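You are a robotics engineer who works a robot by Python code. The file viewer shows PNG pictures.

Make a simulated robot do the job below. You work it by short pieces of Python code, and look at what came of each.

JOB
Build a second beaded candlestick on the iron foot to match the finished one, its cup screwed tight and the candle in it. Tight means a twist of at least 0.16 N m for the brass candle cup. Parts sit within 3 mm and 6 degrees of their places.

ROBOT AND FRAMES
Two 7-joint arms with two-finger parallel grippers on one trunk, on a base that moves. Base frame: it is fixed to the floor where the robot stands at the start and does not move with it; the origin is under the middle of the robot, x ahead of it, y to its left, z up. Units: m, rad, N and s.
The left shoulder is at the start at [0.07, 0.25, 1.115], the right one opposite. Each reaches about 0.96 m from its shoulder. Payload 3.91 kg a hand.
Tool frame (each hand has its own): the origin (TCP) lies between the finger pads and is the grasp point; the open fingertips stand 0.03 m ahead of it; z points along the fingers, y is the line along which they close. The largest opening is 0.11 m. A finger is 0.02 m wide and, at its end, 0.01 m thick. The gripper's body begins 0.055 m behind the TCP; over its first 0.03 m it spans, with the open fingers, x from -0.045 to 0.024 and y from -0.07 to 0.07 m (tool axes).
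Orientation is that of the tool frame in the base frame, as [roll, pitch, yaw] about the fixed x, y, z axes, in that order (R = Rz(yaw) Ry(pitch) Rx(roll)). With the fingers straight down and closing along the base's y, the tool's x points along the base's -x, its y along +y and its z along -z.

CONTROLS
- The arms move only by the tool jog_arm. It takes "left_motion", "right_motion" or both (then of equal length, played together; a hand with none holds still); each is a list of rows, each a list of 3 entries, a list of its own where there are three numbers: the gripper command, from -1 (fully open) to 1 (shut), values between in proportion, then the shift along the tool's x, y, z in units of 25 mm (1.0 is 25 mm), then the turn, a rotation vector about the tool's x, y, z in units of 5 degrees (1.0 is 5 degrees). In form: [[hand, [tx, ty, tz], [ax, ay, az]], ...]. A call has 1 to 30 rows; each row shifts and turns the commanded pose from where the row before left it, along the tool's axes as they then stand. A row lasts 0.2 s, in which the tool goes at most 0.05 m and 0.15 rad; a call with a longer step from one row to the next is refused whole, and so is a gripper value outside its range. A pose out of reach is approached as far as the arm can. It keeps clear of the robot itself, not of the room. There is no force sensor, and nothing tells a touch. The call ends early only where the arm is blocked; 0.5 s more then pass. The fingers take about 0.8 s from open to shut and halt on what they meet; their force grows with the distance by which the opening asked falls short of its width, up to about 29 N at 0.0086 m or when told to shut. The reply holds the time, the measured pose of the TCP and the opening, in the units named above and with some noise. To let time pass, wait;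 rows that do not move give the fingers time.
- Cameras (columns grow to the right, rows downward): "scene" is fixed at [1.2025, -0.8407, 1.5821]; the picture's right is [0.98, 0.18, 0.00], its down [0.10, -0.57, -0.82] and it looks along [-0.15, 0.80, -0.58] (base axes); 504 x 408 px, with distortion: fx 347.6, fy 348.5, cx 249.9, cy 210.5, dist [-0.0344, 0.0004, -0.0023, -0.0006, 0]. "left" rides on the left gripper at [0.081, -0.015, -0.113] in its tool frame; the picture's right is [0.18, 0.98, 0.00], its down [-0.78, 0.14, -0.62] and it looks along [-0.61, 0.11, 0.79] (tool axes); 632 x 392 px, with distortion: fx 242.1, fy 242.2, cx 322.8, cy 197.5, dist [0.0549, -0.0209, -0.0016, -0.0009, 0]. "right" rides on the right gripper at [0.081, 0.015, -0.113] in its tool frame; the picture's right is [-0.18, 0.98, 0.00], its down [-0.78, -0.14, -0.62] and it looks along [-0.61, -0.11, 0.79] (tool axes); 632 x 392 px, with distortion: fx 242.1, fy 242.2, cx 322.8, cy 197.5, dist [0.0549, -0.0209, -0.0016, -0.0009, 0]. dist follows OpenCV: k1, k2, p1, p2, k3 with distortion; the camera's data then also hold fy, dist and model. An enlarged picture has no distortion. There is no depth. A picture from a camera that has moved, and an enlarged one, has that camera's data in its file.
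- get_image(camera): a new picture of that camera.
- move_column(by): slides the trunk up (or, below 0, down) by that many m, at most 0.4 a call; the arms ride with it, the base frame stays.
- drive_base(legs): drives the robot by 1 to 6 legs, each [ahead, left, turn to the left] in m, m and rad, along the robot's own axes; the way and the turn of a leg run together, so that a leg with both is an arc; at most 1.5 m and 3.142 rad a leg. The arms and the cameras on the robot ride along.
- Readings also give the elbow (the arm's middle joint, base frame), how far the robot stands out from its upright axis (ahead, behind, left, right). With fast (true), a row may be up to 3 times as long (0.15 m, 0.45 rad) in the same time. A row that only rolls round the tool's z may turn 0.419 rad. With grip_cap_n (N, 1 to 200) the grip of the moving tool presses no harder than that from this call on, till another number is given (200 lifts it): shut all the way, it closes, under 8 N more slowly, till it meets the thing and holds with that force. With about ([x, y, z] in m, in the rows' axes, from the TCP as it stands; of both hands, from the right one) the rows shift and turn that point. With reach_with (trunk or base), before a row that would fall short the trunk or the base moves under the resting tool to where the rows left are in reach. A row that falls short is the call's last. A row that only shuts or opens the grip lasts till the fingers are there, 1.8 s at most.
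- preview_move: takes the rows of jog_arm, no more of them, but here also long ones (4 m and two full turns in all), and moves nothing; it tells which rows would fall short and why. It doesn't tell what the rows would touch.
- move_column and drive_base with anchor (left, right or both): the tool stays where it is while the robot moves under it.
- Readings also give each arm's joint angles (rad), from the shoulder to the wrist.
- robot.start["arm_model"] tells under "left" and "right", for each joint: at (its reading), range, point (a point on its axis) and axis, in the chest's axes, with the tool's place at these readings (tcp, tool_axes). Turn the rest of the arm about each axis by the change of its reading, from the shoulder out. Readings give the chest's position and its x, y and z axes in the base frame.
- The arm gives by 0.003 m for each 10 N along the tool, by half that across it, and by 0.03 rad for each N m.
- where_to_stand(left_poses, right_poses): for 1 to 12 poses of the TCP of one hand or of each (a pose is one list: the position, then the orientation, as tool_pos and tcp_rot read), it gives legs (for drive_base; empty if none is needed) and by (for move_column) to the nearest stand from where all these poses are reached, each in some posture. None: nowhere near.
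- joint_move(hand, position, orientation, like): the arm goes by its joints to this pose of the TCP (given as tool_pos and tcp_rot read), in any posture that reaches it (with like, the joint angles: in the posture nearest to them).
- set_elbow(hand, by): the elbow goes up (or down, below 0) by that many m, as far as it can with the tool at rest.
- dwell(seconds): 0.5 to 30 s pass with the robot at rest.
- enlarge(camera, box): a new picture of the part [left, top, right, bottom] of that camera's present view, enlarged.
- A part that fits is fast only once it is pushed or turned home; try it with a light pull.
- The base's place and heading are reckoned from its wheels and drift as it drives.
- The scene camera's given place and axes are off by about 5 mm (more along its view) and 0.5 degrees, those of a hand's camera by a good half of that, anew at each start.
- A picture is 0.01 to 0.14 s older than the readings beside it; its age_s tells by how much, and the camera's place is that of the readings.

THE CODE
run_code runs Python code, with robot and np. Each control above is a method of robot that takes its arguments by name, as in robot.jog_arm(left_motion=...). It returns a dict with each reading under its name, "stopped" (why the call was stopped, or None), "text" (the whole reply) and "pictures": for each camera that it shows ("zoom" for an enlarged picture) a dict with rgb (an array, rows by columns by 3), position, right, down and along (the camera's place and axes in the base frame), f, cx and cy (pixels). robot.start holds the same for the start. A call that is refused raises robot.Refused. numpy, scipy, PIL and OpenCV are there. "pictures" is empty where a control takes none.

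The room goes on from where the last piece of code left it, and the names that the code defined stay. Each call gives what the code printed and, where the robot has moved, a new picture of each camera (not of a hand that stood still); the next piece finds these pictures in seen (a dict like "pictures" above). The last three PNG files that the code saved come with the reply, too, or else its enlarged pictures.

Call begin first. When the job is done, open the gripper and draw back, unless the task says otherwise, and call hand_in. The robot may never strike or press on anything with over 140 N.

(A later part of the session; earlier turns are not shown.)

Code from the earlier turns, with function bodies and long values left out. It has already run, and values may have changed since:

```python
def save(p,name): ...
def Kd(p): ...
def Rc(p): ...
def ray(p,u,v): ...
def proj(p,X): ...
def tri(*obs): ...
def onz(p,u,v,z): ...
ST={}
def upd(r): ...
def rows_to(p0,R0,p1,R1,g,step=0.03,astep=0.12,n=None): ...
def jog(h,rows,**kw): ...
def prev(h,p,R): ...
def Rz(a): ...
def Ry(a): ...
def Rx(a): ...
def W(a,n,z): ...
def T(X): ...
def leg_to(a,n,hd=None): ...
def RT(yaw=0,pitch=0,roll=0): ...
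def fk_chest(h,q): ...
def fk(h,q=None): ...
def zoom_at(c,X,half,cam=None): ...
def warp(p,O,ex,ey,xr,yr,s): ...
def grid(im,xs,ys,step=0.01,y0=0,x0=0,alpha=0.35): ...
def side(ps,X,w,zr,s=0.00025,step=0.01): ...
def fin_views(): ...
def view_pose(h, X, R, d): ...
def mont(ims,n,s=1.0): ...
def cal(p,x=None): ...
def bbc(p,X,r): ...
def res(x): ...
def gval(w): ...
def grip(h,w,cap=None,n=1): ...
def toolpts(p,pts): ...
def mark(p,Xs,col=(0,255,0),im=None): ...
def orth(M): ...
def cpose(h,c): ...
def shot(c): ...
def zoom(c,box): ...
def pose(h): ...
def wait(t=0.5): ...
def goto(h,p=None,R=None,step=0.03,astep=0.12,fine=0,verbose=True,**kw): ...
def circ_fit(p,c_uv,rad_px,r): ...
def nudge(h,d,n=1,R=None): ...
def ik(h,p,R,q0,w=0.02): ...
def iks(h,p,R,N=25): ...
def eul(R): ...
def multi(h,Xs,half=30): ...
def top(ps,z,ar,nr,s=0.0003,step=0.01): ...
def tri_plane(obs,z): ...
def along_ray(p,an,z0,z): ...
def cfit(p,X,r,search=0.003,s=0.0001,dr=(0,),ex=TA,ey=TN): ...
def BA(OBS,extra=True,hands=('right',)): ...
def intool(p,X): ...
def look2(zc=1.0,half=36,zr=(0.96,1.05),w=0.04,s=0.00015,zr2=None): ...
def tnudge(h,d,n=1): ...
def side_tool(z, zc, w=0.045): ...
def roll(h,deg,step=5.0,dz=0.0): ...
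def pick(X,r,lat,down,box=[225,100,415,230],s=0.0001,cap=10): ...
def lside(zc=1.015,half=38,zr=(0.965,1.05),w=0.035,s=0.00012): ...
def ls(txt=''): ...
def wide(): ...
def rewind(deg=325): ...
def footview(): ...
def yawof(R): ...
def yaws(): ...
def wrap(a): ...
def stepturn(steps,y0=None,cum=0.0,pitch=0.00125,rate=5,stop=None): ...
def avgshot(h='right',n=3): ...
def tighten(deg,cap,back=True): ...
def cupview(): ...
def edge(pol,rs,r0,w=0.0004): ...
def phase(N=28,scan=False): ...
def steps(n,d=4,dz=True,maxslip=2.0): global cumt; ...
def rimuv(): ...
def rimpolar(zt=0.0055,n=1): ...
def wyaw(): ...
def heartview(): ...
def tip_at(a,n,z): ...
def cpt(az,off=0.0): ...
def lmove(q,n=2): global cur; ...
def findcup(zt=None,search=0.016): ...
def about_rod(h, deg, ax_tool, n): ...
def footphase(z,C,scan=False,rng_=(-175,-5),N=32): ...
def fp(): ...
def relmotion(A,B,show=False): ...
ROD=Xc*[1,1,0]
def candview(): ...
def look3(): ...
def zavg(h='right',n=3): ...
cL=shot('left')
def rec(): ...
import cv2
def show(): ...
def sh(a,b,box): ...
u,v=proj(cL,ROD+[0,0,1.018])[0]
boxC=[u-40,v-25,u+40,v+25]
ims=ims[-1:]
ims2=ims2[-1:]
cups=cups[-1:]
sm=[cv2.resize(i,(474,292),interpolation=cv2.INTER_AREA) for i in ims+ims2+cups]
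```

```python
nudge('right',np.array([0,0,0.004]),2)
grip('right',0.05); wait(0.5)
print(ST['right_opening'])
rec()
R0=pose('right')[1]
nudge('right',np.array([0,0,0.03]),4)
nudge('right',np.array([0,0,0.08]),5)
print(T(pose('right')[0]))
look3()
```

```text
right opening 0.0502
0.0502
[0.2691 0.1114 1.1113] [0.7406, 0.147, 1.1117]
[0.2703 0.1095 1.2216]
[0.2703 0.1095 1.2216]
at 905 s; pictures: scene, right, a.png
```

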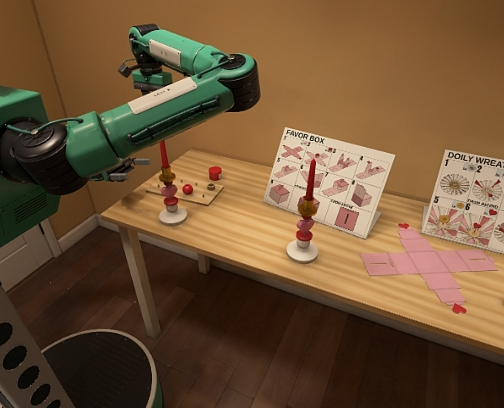

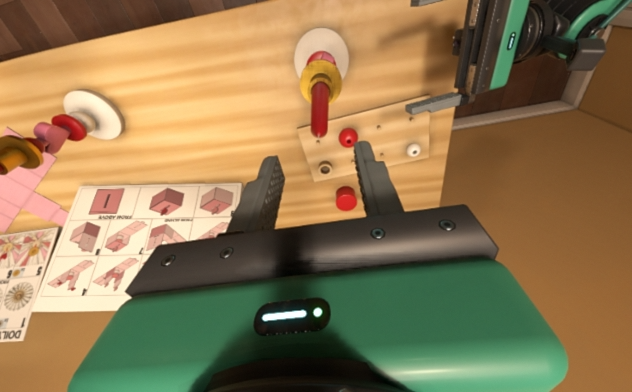

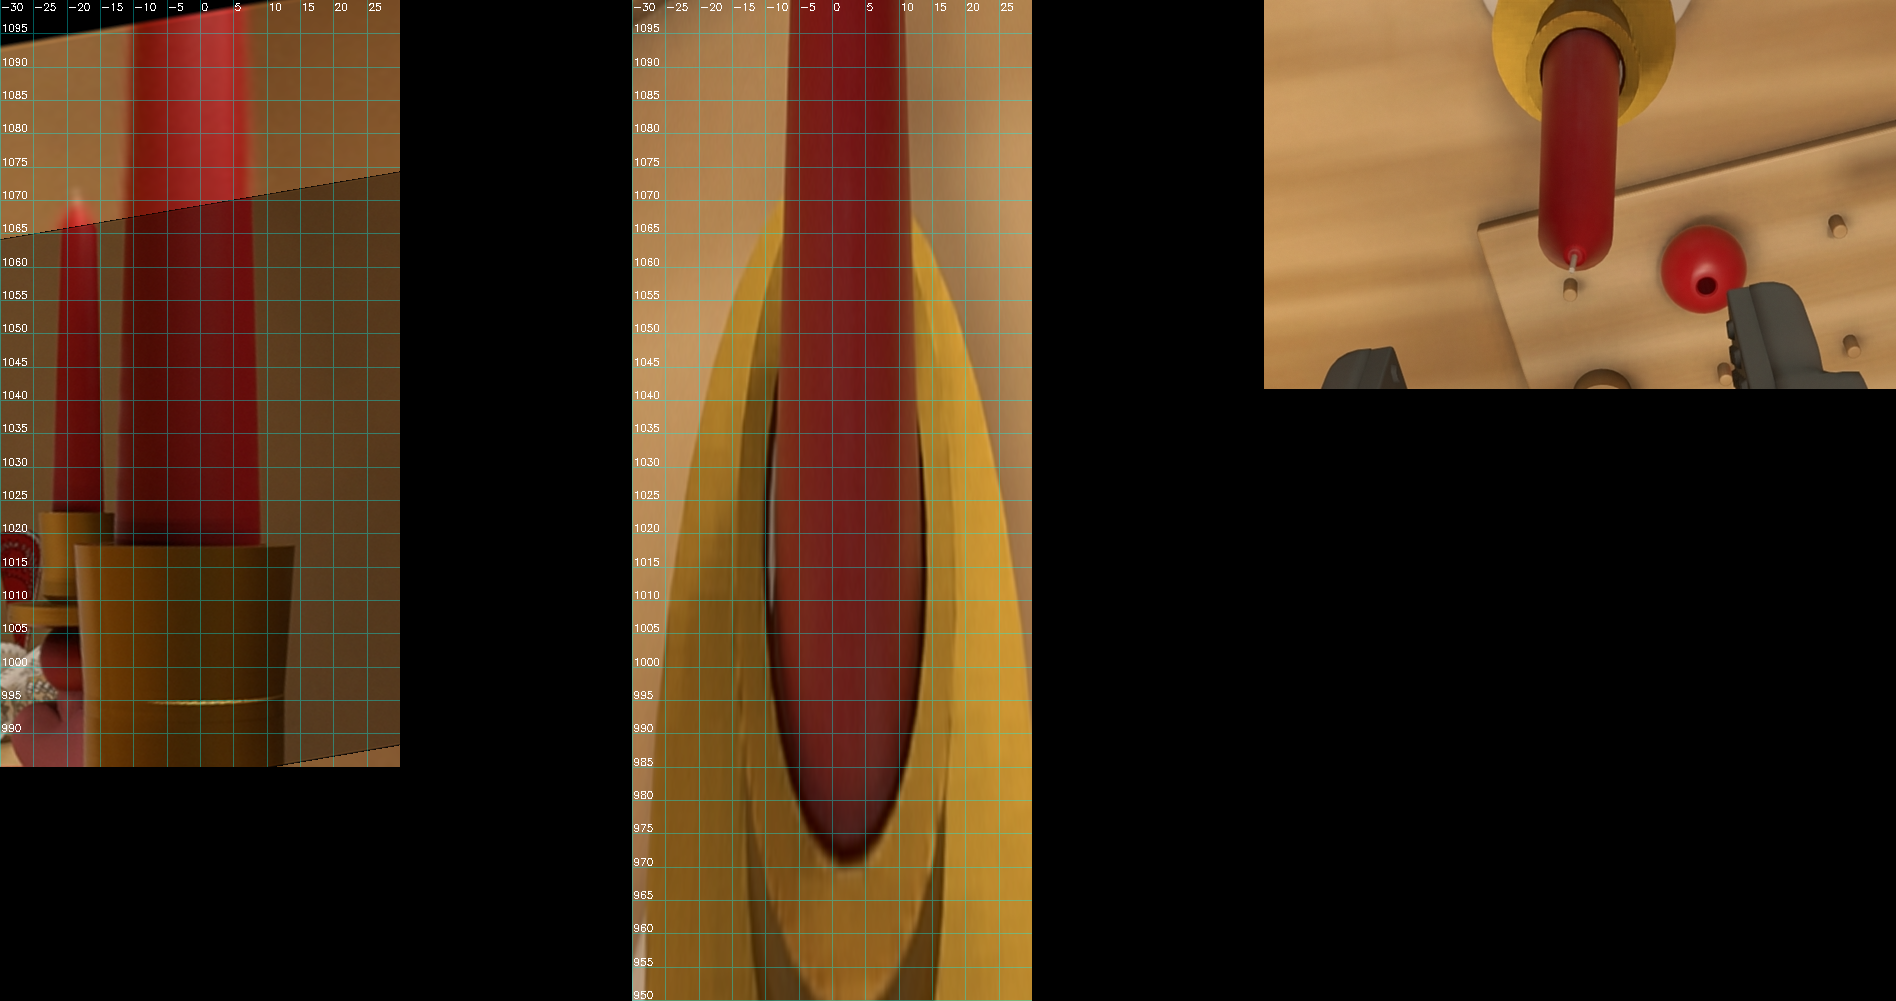

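```python
nudge('right',np.array([0,0,0.03]),2)
goto('right',W(0.36,-0.06,1.25),RT(0,0))
grip('right',0.11)
print(T(shot('left')['position']))
nudge('left',np.array([0,0,0.12]),6)
c=shot('left'); print(T(c['position']))
FIN=W(0.767,0.13,0)
z1=zoom_at('left',ROD+[0,0,1.14],35,c)
z2=zoom_at('left',ROD+[0,0,1.03],35,c)
a=side([c,z1,z2],ROD,0.04,(0.98,1.17),0.0002,0.01)
z3=zoom_at('left',FIN+[0,0,1.09],35,c)
b=side([c,z3],FIN,0.04,(0.98,1.17),0.0002,0.01)
save(mont([a,b,z1['rgb']],3),'a.png')
```

```text
right at T [ 0.3612 -0.0599  1.2511] err mm [1.23 0.08 1.06] deg [ 0.03 -0.36  0.07] open 0.0502
right opening 0.11
[-0.0096  0.1228  1.0253]
[-0.0085  0.1207  1.1445]
at 911 s; pictures: scene, right, left, a.png
```

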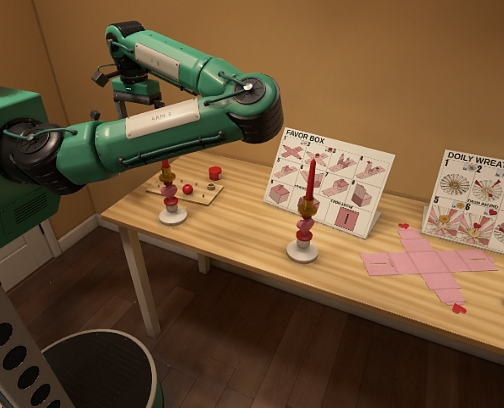

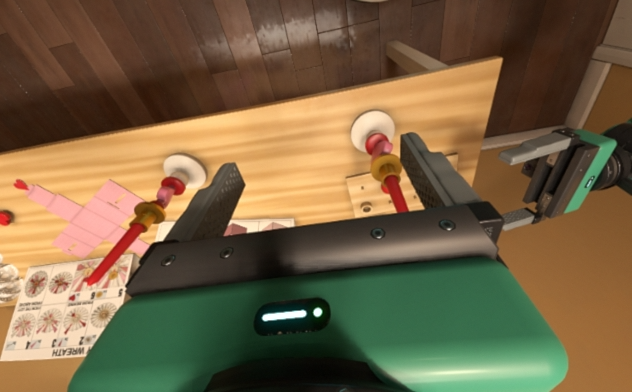

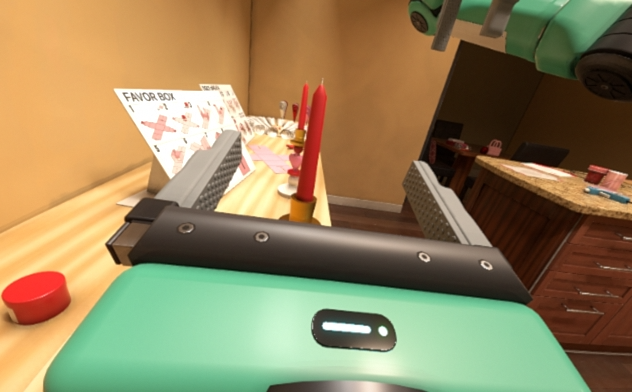

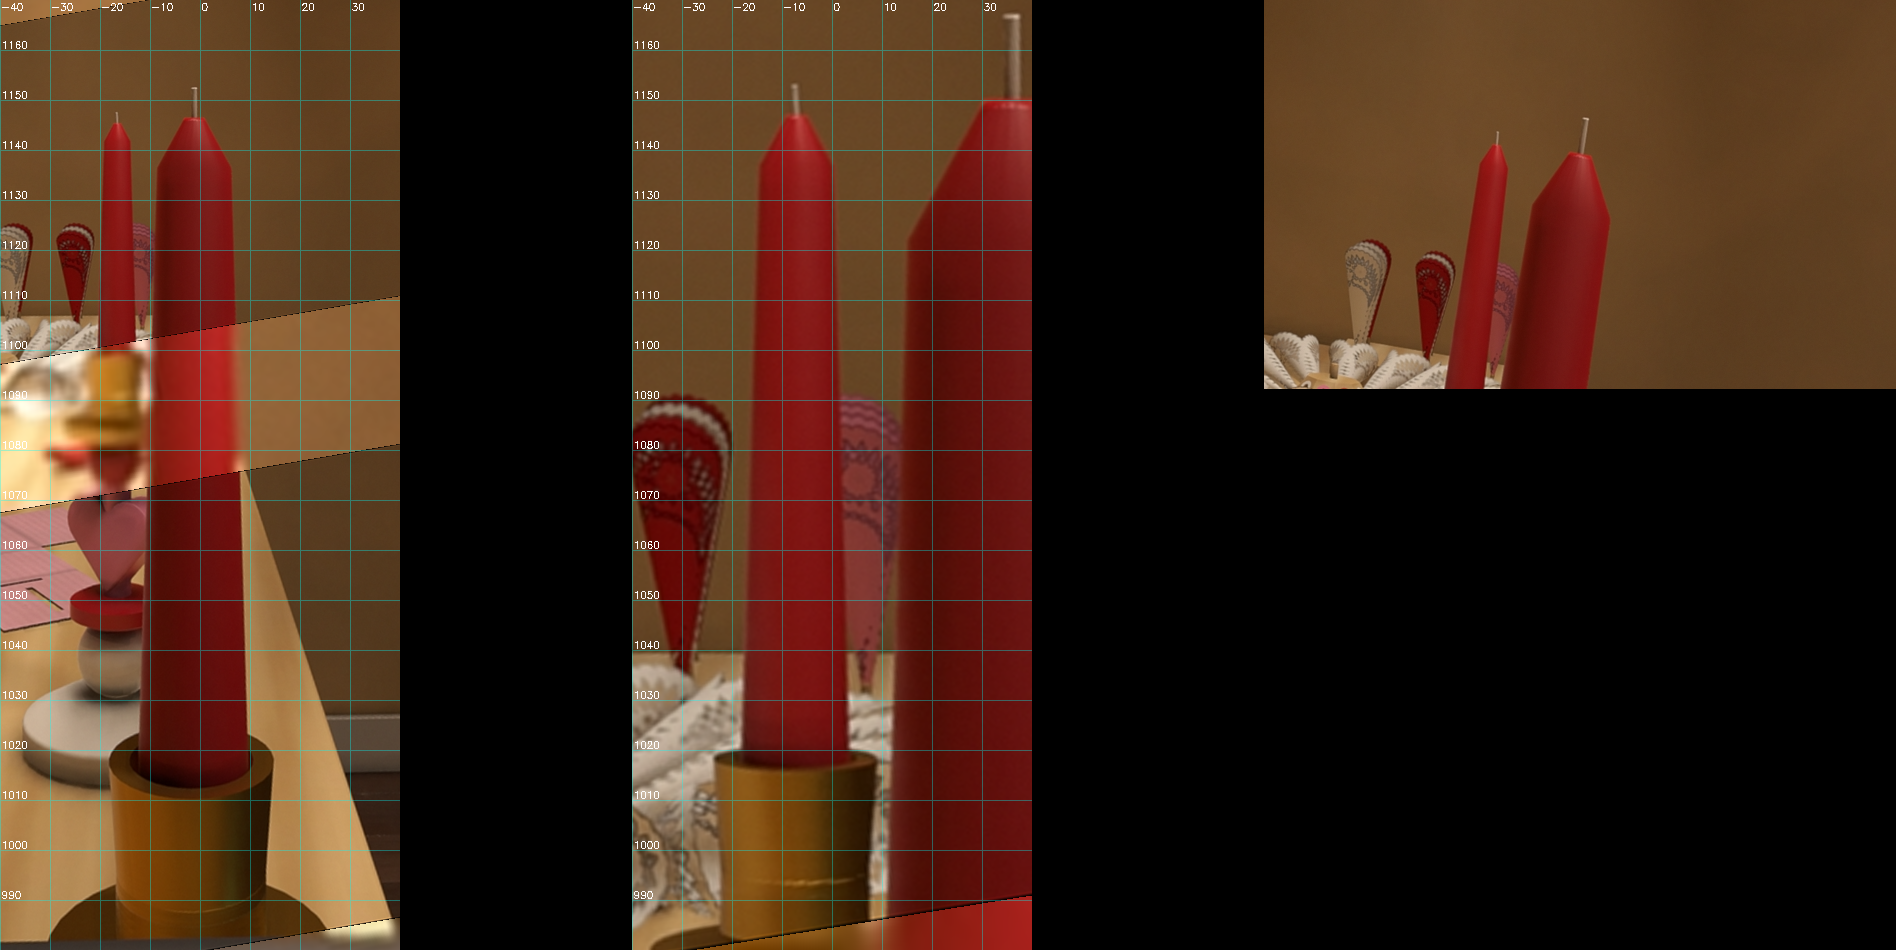

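```python
goto('left',W(0.08,0.07,0.95),RT(-90,104,180))
c=shot('left'); print(T(c['position']))
zs=[zoom_at('left',ROD+[0,0,z],40,c) for z in (0.86,0.93,1.0)]
a=side([c]+zs,ROD,0.055,(0.80,1.06),0.00028,0.01)
z3=zoom_at('left',FIN+[0,0,0.93],45,c)
b=side([c,z3],FIN,0.055,(0.80,1.06),0.00028,0.01)
s1=zoom('scene',[135,130,235,230]); s2=zoom('scene',[258,160,358,270])
H=a.shape[0]
s=np.vstack([cv2.resize(s1['rgb'],(H//2,H//2)),cv2.resize(s2['rgb'],(H//2,H-H//2))])
save(np.hstack([a,b,s]),'a.png')
```

```text
left at T [0.0784 0.0695 0.9516] err mm [-1.55 -0.54  1.62] deg [ 0.01 -0.2  -0.08] open 0.1101
[-0.051   0.0866  1.0016]
at 912 s; pictures: scene, left, a.png
```

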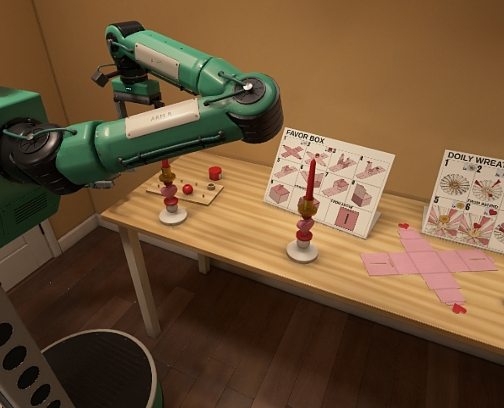

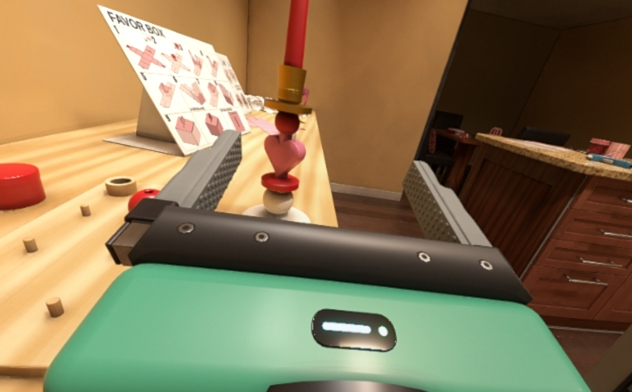

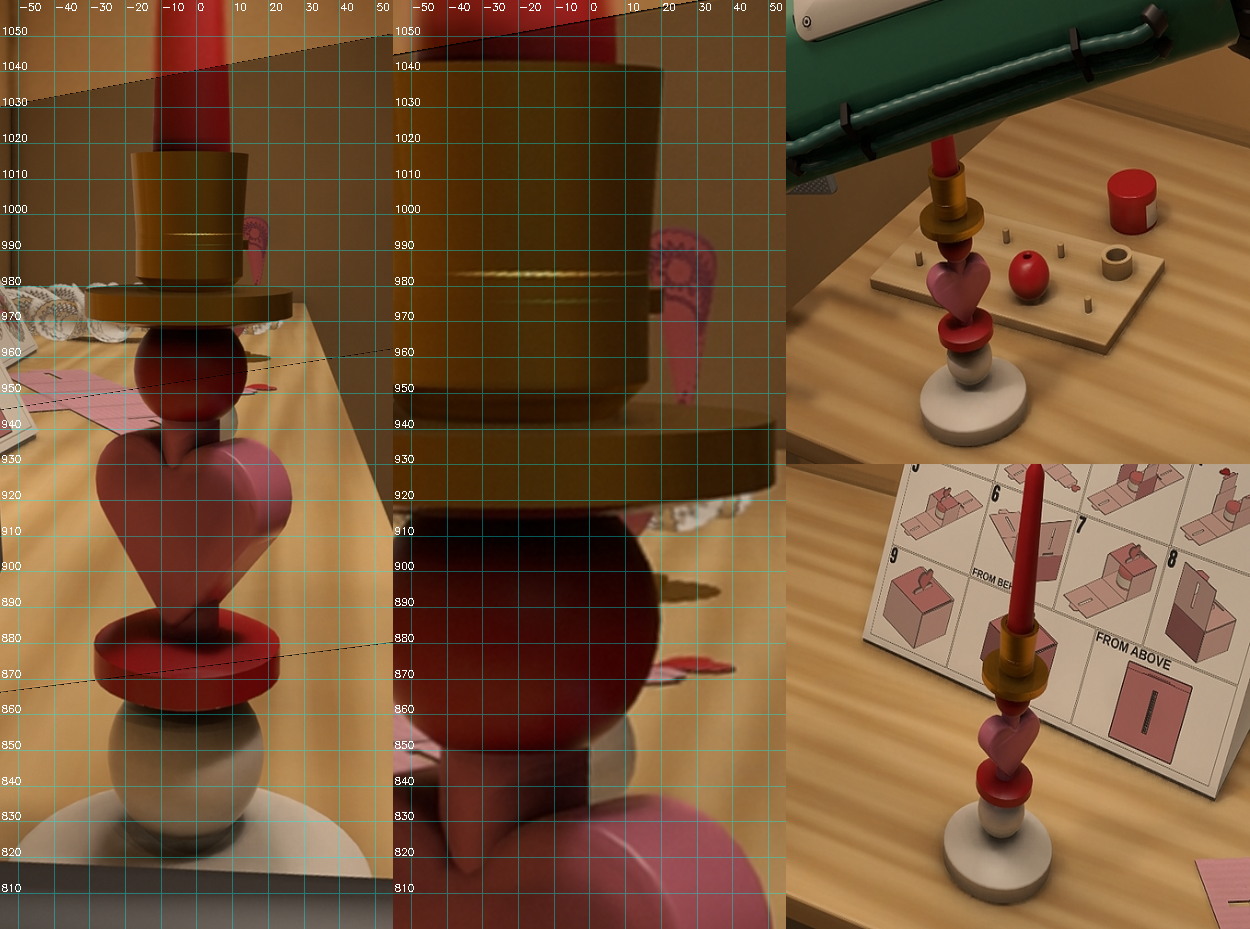

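```python
goto('left',W(0.08,0.02,0.96),RT(-90,104,180))
wait(2.0)
c=shot('left'); print(T(c['position']))
zs=[zoom_at('left',ROD+[0,0,z],40,c) for z in (0.86,0.93,1.0)]
a=side([c]+zs,ROD,0.055,(0.80,1.06),0.00028,0.01)
z3=zoom_at('left',FIN+[0,0,0.93],45,c)
b=side([c,z3],FIN,0.055,(0.80,1.06),0.00028,0.01)
save(np.hstack([a,b]),'a.png')
print(ST['left_opening'],ST['right_opening'],T(pose('right')[0]))
```

```text
left at T [0.0821 0.0209 0.9604] err mm [2.11 0.93 0.36] deg [-0.02 -0.16  0.46] open 0.1101
[-0.0475  0.0373  1.0103]
0.1101 0.11 [ 0.3607 -0.0608  1.2507]
at 915 s; pictures: scene, left, a.png
```

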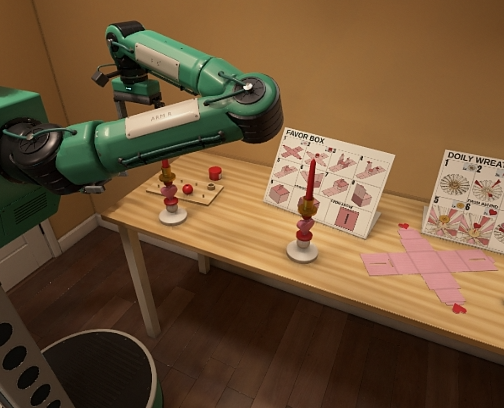

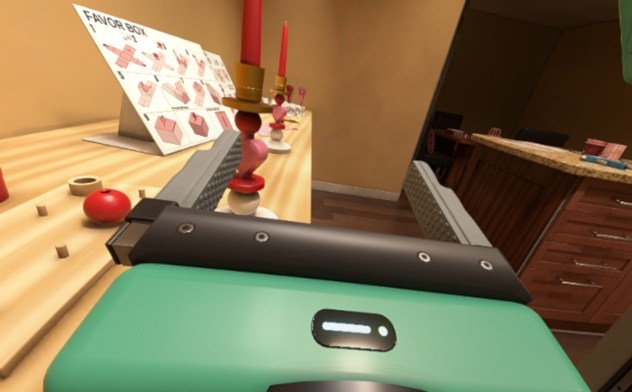

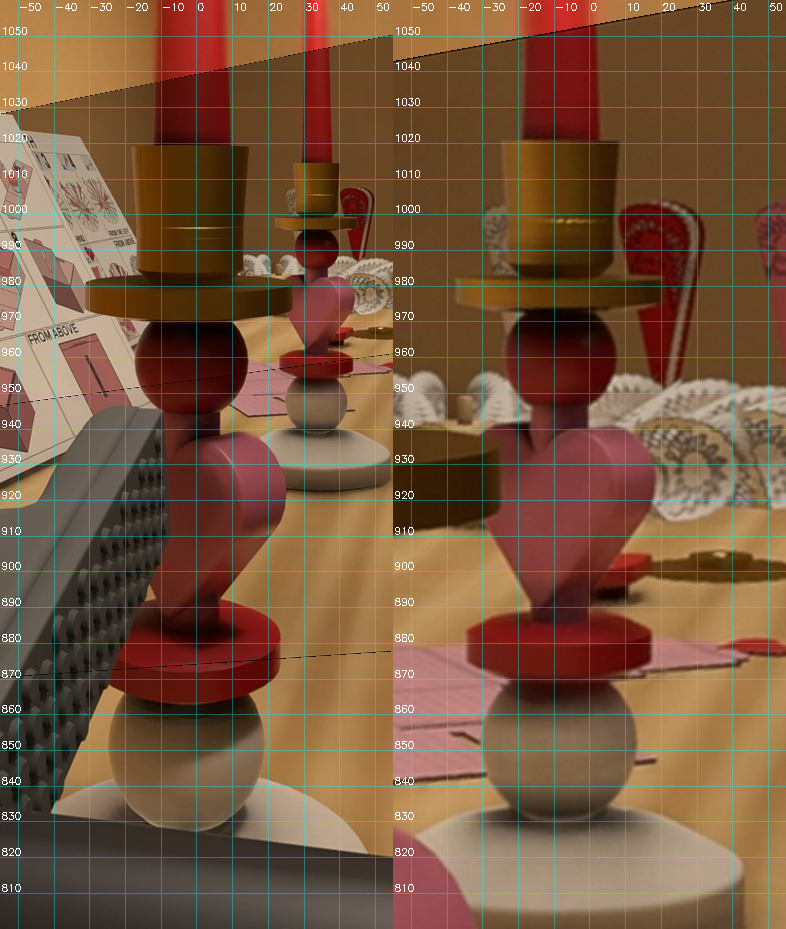

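Request:
hand_in()

```text
Handed in.
```

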